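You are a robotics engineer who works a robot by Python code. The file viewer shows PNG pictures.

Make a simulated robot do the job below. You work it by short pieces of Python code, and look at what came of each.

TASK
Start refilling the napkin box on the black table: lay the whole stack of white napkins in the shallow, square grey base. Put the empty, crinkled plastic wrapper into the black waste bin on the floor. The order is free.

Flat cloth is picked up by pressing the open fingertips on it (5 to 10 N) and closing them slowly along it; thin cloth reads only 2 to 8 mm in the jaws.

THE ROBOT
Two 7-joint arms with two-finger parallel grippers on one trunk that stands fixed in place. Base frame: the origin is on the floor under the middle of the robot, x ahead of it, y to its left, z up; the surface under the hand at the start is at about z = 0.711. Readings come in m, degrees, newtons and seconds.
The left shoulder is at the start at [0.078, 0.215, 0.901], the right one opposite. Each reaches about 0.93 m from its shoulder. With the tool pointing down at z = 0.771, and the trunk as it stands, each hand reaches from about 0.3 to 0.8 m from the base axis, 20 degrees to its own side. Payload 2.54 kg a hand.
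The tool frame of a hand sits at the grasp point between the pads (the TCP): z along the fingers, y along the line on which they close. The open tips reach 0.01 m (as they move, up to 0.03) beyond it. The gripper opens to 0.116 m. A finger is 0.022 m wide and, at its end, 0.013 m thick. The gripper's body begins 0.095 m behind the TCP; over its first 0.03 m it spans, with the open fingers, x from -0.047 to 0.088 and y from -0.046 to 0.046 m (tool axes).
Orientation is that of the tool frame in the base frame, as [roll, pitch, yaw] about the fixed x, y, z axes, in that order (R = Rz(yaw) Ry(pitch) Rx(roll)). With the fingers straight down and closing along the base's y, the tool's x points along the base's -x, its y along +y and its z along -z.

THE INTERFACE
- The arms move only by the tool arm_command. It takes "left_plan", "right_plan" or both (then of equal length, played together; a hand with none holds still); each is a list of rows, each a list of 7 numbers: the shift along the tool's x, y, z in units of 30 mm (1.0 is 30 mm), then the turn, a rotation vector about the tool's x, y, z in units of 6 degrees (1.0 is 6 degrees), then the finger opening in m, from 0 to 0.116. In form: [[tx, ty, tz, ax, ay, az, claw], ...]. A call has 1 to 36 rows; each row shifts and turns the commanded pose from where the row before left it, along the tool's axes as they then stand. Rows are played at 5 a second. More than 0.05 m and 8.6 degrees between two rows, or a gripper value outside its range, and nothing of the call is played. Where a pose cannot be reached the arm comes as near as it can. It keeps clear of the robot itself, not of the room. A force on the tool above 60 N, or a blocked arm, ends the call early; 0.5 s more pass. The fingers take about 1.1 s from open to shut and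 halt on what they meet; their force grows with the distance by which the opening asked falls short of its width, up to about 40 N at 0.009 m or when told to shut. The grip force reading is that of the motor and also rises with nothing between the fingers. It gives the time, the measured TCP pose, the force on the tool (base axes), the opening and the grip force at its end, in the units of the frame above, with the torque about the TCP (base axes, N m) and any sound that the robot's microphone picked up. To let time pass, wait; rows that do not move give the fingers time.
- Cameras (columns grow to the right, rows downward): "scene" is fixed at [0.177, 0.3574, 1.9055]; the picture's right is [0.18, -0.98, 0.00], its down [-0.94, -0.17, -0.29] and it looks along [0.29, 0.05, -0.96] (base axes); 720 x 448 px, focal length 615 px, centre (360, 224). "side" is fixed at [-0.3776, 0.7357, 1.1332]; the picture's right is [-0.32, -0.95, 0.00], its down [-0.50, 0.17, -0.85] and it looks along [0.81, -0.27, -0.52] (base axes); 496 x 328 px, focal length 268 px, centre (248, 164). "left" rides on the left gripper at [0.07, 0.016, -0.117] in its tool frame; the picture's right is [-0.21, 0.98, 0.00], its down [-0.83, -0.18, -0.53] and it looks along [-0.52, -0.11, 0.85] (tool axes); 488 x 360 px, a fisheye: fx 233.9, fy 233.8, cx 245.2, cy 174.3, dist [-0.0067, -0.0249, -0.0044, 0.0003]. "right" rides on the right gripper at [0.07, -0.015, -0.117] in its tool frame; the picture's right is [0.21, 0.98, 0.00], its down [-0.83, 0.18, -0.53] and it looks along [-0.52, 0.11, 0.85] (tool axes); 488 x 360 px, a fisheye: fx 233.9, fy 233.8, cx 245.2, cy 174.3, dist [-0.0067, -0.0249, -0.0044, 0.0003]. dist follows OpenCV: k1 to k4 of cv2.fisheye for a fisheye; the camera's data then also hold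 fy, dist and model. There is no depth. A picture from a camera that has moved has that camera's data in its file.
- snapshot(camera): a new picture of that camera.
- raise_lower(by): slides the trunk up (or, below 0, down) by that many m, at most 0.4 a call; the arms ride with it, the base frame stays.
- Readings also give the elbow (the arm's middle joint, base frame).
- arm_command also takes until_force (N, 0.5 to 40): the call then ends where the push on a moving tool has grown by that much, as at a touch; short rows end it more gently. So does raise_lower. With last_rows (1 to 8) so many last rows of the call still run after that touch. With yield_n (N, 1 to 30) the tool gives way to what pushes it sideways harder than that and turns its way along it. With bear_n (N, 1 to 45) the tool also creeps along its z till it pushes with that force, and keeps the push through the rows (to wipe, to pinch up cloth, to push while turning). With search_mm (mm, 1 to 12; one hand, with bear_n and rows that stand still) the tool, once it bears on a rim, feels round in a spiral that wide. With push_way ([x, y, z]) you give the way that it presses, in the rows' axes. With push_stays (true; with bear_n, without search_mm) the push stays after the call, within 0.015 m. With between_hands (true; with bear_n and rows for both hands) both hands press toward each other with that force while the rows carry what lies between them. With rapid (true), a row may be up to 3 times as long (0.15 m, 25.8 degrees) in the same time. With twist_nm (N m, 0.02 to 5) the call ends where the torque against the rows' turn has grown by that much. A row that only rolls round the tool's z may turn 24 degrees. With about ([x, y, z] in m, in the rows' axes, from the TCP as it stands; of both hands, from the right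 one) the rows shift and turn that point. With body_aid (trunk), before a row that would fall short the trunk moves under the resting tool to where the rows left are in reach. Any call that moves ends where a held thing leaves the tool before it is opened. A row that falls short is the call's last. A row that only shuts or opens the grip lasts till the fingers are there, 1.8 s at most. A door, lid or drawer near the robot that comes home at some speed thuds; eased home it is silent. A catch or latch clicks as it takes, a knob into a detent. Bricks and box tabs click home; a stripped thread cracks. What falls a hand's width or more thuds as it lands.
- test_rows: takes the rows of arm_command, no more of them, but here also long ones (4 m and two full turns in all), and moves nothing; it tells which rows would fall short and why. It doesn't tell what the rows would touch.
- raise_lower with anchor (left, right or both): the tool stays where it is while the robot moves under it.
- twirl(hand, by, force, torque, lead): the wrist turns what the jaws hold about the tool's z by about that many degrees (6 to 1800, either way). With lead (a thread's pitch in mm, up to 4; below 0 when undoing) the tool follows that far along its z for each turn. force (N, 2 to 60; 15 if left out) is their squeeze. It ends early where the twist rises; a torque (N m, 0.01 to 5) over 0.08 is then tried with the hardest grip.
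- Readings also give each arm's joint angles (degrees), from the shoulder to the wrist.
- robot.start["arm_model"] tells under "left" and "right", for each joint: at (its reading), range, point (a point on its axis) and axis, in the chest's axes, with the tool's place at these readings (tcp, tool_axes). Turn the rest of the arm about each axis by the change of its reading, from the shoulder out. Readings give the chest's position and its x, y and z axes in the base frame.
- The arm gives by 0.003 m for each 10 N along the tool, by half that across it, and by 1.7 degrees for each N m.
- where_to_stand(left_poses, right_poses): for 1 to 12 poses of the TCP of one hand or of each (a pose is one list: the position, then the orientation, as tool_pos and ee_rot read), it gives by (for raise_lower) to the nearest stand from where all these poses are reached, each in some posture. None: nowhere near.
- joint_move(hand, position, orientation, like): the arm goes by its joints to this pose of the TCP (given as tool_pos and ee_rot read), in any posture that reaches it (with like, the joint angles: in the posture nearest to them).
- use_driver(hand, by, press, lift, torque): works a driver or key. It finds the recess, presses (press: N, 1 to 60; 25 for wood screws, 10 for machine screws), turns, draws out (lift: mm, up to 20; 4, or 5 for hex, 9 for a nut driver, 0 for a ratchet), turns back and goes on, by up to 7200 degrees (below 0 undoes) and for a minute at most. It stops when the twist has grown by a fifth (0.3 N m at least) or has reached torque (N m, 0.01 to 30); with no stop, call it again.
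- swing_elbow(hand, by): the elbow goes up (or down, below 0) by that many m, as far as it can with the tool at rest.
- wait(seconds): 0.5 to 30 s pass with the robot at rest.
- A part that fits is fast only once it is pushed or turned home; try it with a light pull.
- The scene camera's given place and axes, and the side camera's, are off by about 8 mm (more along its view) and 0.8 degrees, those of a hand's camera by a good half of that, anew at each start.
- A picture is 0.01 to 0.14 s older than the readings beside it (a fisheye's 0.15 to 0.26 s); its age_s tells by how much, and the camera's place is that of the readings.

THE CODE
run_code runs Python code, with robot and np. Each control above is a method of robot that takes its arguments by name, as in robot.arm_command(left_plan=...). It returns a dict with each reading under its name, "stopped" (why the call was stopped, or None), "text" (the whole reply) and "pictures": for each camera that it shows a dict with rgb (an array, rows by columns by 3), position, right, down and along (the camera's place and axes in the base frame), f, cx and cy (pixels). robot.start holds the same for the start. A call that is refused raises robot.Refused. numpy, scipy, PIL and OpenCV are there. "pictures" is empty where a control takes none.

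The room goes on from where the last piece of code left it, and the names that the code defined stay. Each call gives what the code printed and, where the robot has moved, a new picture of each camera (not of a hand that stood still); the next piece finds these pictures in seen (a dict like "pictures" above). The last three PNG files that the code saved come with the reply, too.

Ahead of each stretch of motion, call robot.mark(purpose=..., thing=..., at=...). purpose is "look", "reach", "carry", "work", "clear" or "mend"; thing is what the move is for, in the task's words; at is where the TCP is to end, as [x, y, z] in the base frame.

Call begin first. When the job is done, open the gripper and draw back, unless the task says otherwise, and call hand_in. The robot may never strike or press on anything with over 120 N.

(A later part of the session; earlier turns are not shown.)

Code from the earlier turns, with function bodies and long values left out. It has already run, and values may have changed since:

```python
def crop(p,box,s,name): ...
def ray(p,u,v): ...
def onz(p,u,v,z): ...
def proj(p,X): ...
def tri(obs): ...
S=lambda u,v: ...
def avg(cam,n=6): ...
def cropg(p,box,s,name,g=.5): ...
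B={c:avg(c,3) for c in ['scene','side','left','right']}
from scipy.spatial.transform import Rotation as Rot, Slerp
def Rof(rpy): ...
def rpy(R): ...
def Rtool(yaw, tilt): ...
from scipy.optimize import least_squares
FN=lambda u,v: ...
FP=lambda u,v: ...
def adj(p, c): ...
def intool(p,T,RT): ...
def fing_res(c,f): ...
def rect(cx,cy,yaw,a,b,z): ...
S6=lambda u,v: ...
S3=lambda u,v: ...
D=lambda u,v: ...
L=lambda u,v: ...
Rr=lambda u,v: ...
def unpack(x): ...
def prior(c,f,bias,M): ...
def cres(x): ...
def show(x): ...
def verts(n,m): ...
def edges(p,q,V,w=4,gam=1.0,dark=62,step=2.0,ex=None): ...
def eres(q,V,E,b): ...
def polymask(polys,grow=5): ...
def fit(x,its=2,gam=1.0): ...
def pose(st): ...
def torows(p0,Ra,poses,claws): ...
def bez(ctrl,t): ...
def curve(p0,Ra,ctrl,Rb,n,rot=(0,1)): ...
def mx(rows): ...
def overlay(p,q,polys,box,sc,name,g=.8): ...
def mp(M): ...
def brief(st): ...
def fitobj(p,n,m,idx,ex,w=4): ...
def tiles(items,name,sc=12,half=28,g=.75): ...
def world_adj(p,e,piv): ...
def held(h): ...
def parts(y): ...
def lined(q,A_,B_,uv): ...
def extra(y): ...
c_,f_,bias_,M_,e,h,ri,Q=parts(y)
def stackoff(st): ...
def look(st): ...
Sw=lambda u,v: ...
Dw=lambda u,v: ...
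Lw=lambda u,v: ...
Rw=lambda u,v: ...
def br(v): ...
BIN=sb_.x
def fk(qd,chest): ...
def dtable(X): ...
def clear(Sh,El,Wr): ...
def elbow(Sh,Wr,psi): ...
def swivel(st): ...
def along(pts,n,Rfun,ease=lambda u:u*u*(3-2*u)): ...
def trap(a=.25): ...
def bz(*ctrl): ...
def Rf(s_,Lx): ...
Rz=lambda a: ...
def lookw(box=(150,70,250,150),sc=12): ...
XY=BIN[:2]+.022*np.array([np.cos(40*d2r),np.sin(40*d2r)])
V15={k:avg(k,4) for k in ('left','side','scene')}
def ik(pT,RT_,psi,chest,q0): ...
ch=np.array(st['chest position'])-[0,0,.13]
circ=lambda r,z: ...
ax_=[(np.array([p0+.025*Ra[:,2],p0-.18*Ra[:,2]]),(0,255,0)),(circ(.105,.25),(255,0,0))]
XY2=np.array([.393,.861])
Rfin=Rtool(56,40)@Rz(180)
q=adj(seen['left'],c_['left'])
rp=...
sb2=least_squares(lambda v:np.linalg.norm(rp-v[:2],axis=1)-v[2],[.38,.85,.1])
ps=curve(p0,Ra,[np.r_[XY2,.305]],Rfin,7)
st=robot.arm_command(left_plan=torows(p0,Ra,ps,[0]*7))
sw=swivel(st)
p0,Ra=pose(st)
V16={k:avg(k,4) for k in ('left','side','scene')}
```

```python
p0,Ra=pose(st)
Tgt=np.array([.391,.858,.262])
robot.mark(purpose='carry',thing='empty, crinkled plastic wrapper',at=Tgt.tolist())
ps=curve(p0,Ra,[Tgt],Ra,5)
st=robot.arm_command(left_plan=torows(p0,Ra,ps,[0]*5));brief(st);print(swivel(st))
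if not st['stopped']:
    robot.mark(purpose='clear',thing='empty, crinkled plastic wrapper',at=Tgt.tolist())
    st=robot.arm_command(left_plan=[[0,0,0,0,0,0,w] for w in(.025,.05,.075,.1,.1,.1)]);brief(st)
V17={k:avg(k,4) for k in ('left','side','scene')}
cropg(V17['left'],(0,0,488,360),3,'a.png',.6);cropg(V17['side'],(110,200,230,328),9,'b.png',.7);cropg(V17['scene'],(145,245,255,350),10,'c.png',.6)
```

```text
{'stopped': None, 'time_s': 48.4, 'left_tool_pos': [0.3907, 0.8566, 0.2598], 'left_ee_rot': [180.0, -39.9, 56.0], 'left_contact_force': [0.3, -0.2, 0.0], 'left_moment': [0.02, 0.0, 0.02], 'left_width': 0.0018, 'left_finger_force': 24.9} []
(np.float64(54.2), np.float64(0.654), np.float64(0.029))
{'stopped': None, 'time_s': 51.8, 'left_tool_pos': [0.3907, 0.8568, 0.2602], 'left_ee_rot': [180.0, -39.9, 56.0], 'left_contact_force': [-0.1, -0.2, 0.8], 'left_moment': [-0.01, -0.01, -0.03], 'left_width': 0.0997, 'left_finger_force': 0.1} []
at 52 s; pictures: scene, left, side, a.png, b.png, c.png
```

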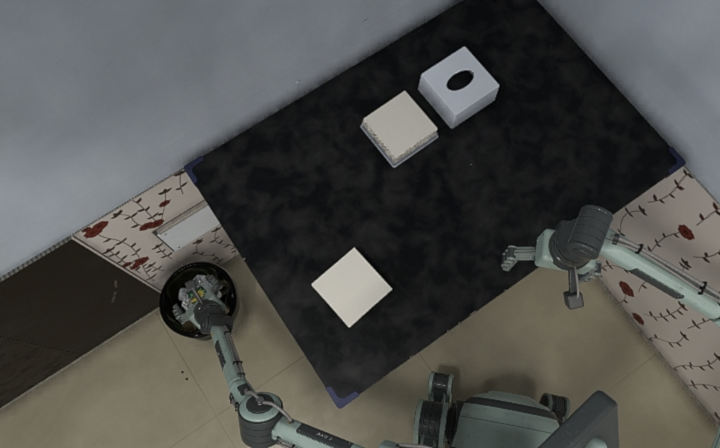

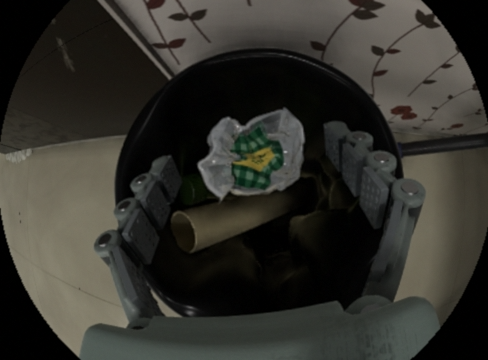

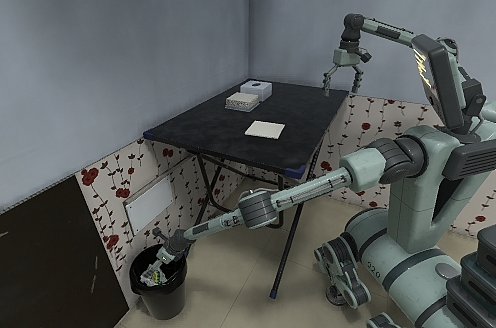

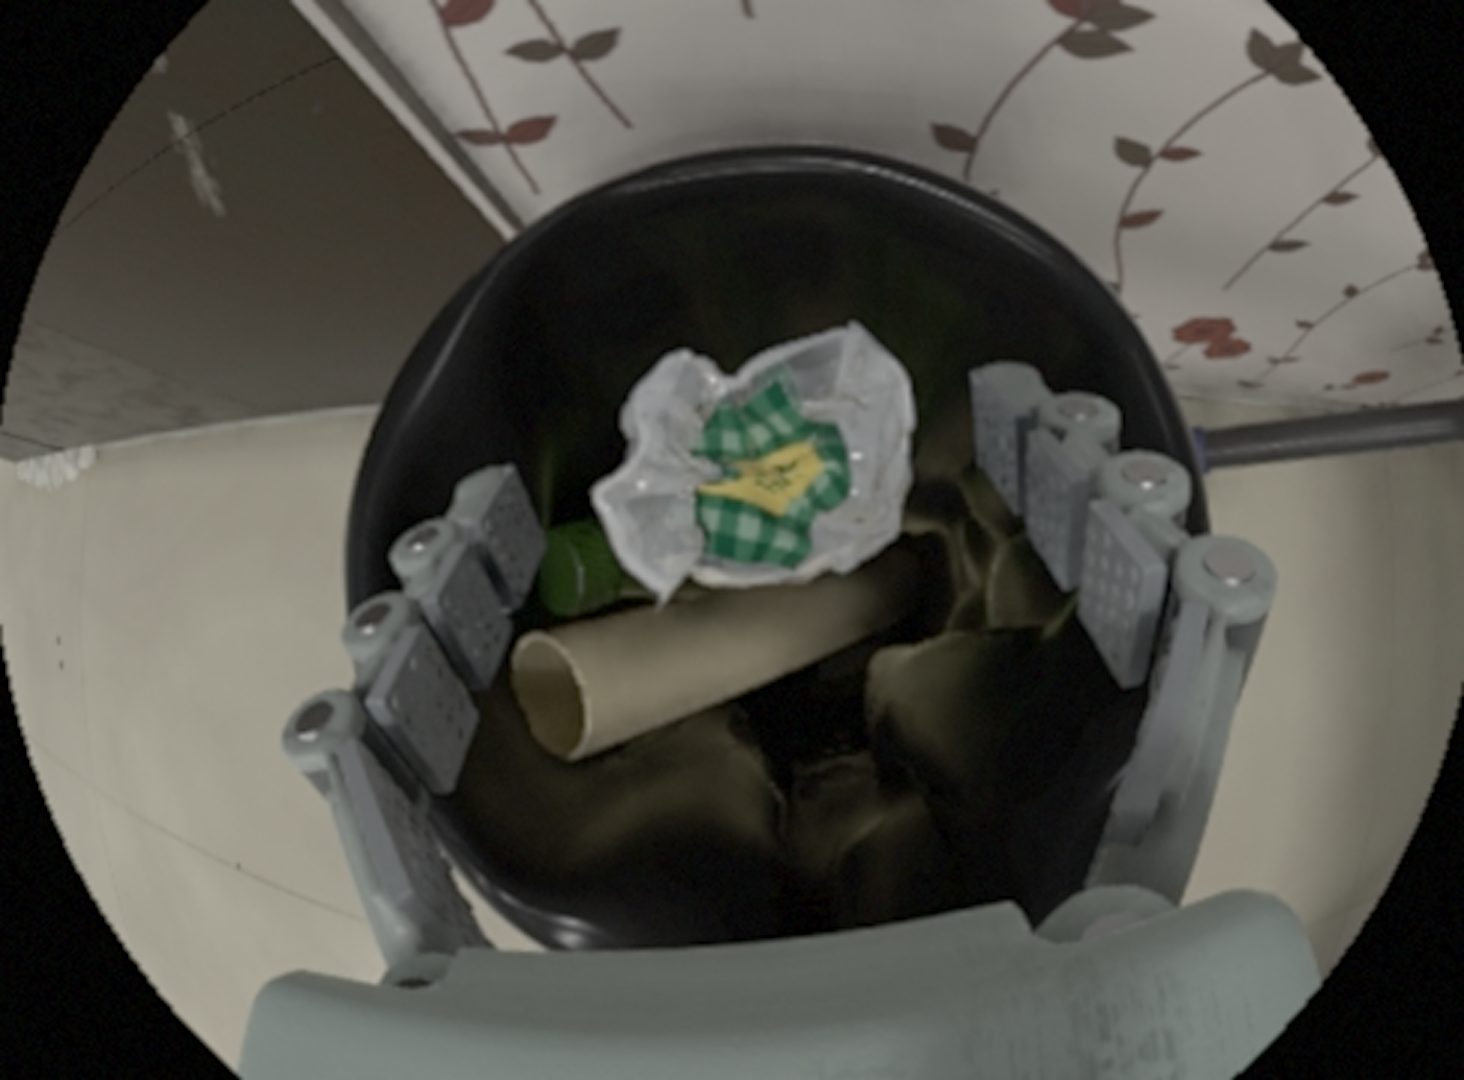

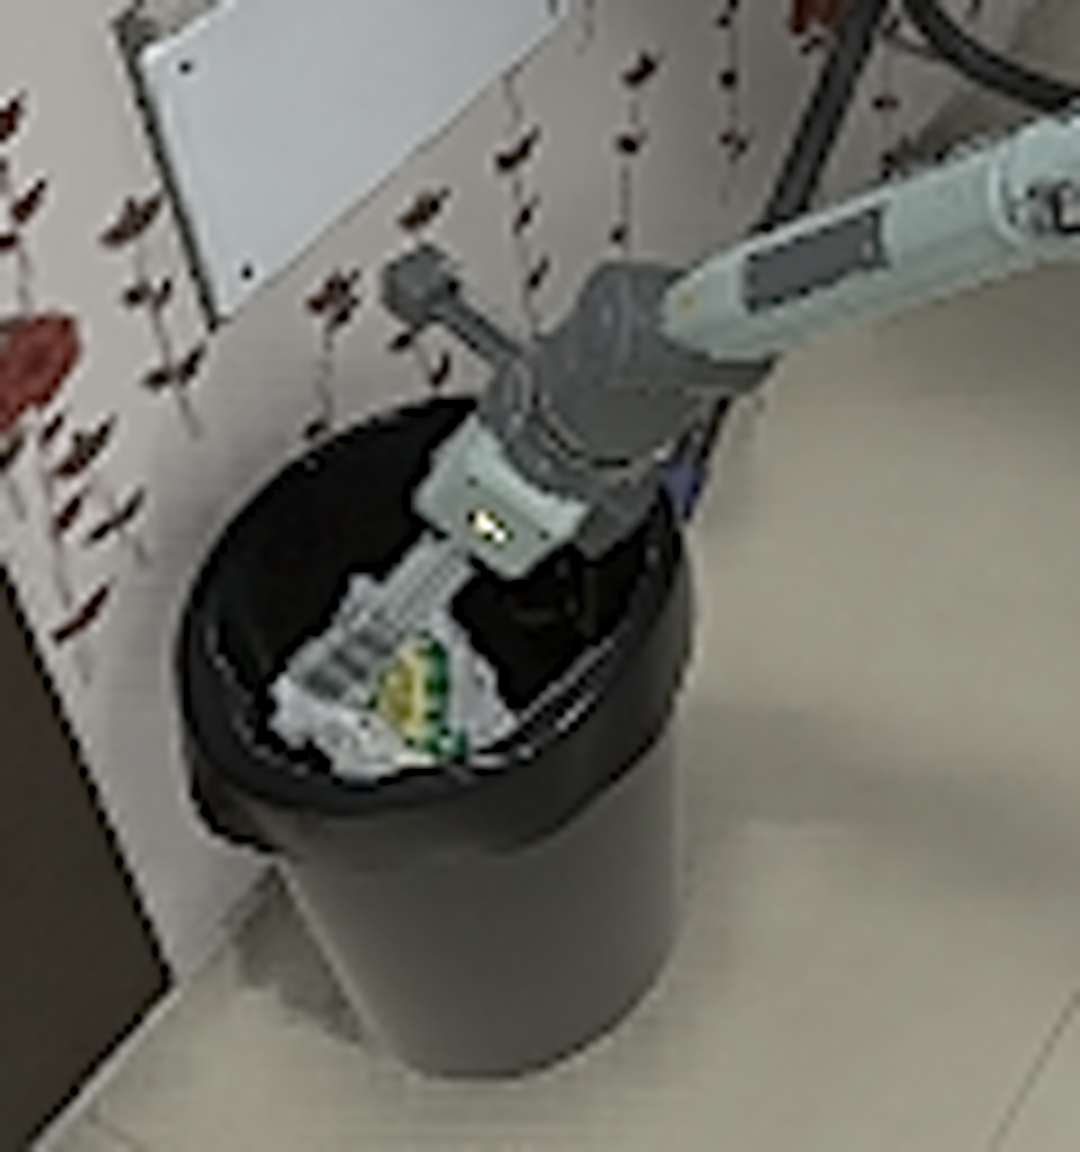

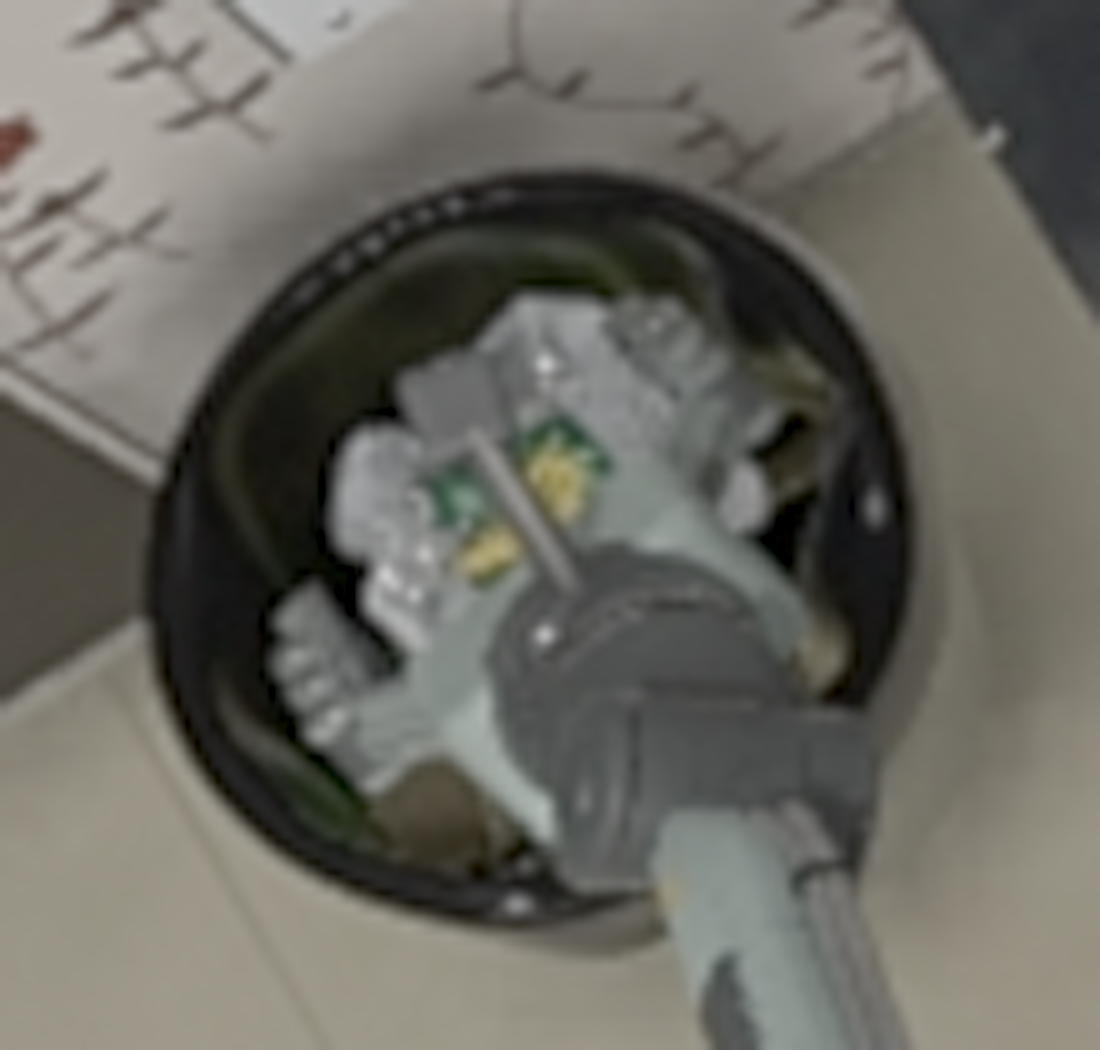

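```python
q=adj(V17['left'],c_['left'])
Lb=lambda u,v:(q,u/3-.5,v/3-.5);Sb=lambda u,v:(Q[0],145+u/10-.5,245+v/10-.5);Db=lambda u,v:(Q[1],110+u/9-.5,200+v/9-.5)
tops=[tri([Lb(685,352),Sb(375,420),Db(360,578)]),tri([Lb(592,492),Sb(362,590),Db(272,700)]),tri([Lb(660,603),Db(340,775)])];print(tops)
p0,Ra=pose(st);Tgt=np.array([.32,.84,.48])
ps=curve(p0,Ra,[p0+[-.015,-.015,.13],Tgt],Ra,10);rows=torows(p0,Ra,ps,[.1]*3+[.116]*7);print(mx(rows));tr=robot.test_rows(left_plan=rows)['text'];print(tr)
if max(t[0][2] for t in tops)<.248 and 'every row' in tr:
    robot.mark(purpose='clear',thing='empty, crinkled plastic wrapper',at=Tgt.tolist())
    st=robot.arm_command(left_plan=rows);brief(st);print(swivel(st))
V18={k:avg(k,4) for k in ('left','side','scene')}
cropg(V18['side'],(110,60,330,328),5,'a.png',.7);cropg(V18['scene'],(145,245,255,350),9,'b.png',.6);cropg(V18['scene'],(350,35,510,180),7,'c.png',.8)
```

```text
[(array([0.4021, 0.8934, 0.2444]), [np.float64(3.2), np.float64(9.5), np.float64(12.8)]), (array([0.3624, 0.9087, 0.2149]), [np.float64(9.2), np.float64(5.1), np.float64(14.2)]), (array([0.3474, 0.8863, 0.179 ]), [np.float64(15.8), np.float64(15.8)])]
(10, np.float64(34.5), np.float64(0.0))
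every row is in reach
{'stopped': None, 'time_s': 54.1, 'left_tool_pos': [0.3179, 0.8386, 0.4825], 'left_ee_rot': [-180.0, -40.2, 56.1], 'left_contact_force': [-0.5, -0.3, -0.3], 'left_moment': [0.03, 0.0, -0.02], 'left_width': 0.1156, 'left_finger_force': 0.2} []
(np.float64(29.9), np.float64(0.534), np.float64(0.105))
at 54 s; pictures: scene, left, side, a.png, b.png, c.png
```

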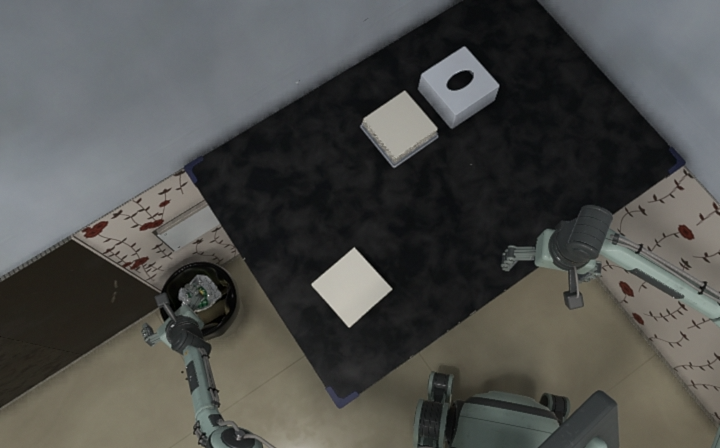

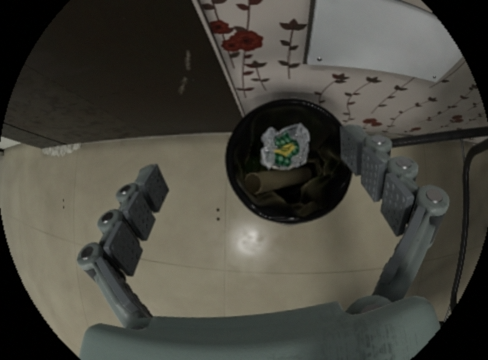

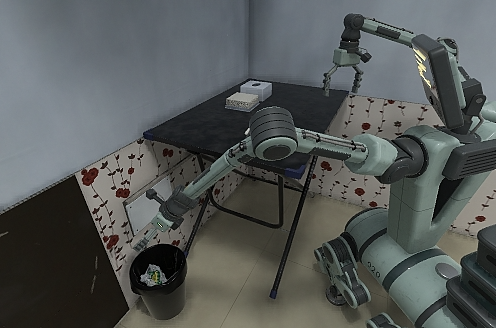

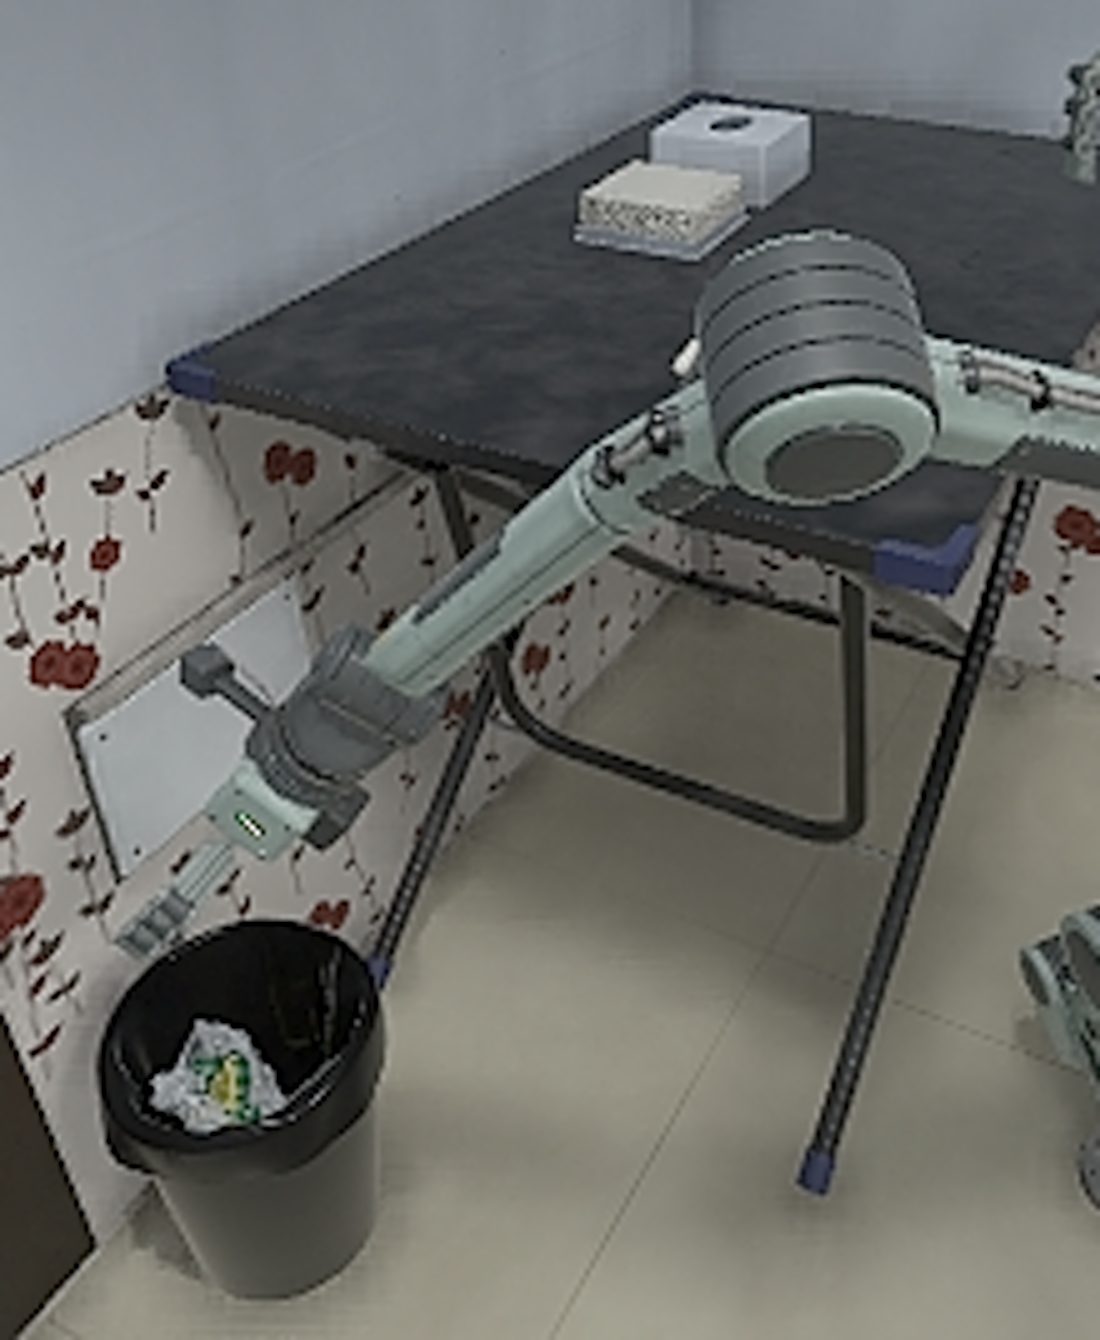

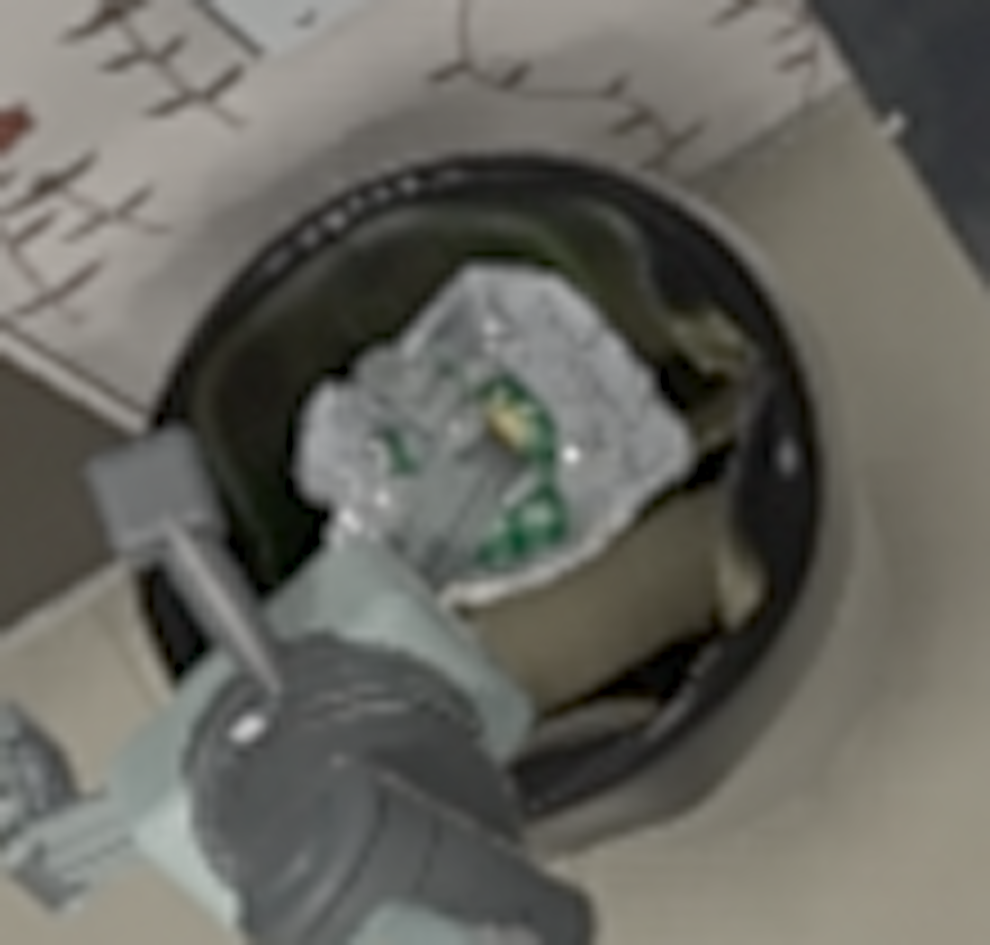

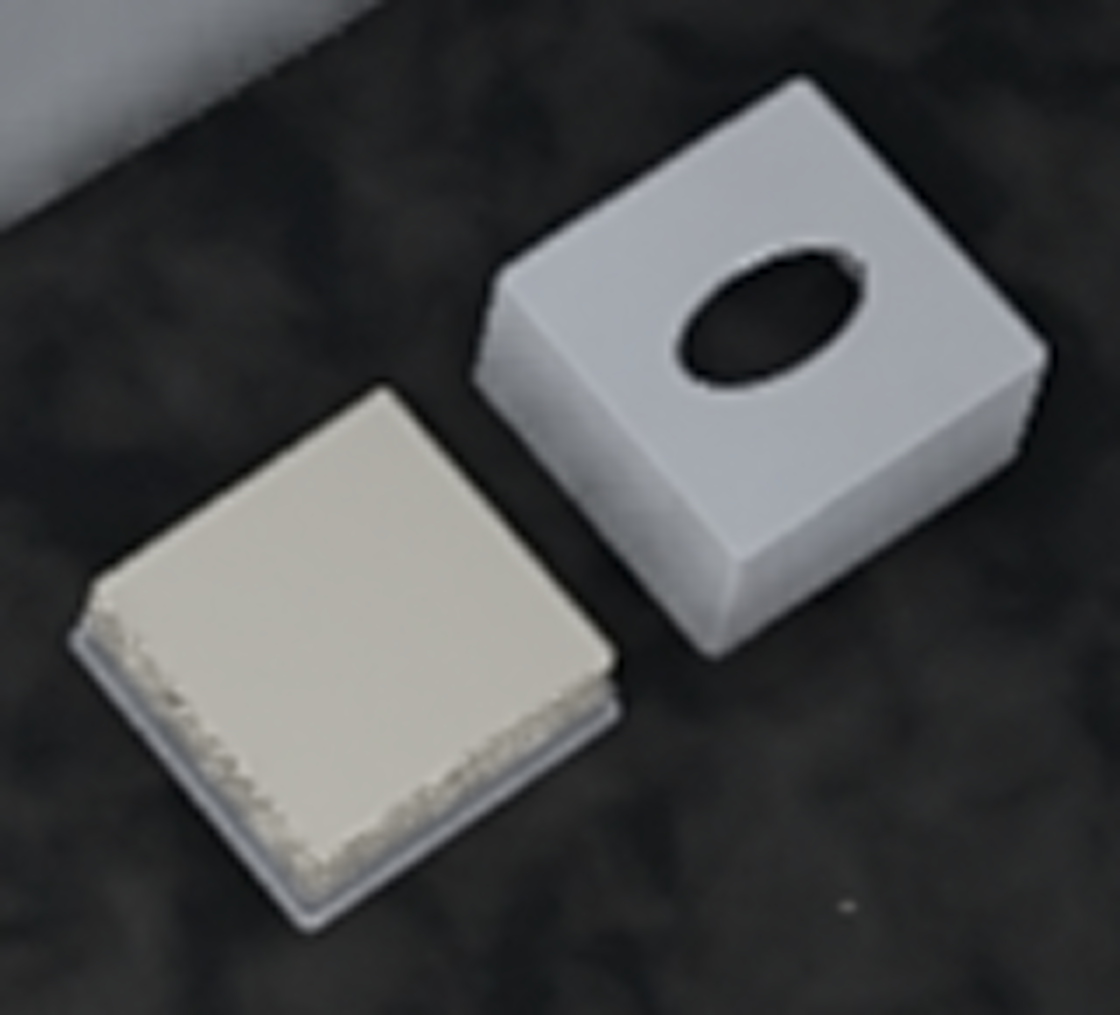

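```python
q18=adj(V18['left'],c_['left'])
def yel(p,box):
    a=p['rgbf'][box[1]:box[3],box[0]:box[2]];m=(a[...,0]>95)&(a[...,0]-a[...,2]>40)&(a[...,1]>85);v,u=np.nonzero(m);return u.mean()+box[0],v.mean()+box[1]
print('label',tri([(q,*yel(V17['left'],(225,140,285,180))),(q18,*yel(V18['left'],(272,138,300,162))),(Q[1],*yel(V18['side'],(145,268,165,288)))]))
for n in('cover','sheet'):
    V=verts(n,M_[n]);print(n,[round(float(np.median(np.abs(eres(Q[0],V,edges(p,Q[0],V),bias_['scene'])))),2) for p in(B['scene'],V18['scene'])])
```

```text
label (array([0.4012, 0.8763, 0.1547]), [np.float64(2.1), np.float64(2.8), np.float64(2.1)])
cover [0.14, 0.15]
sheet [0.13, 0.13]
at 54 s; pictures: none, as the robot has not moved
```

Request:
hand_in()

```text
Handed in.
```

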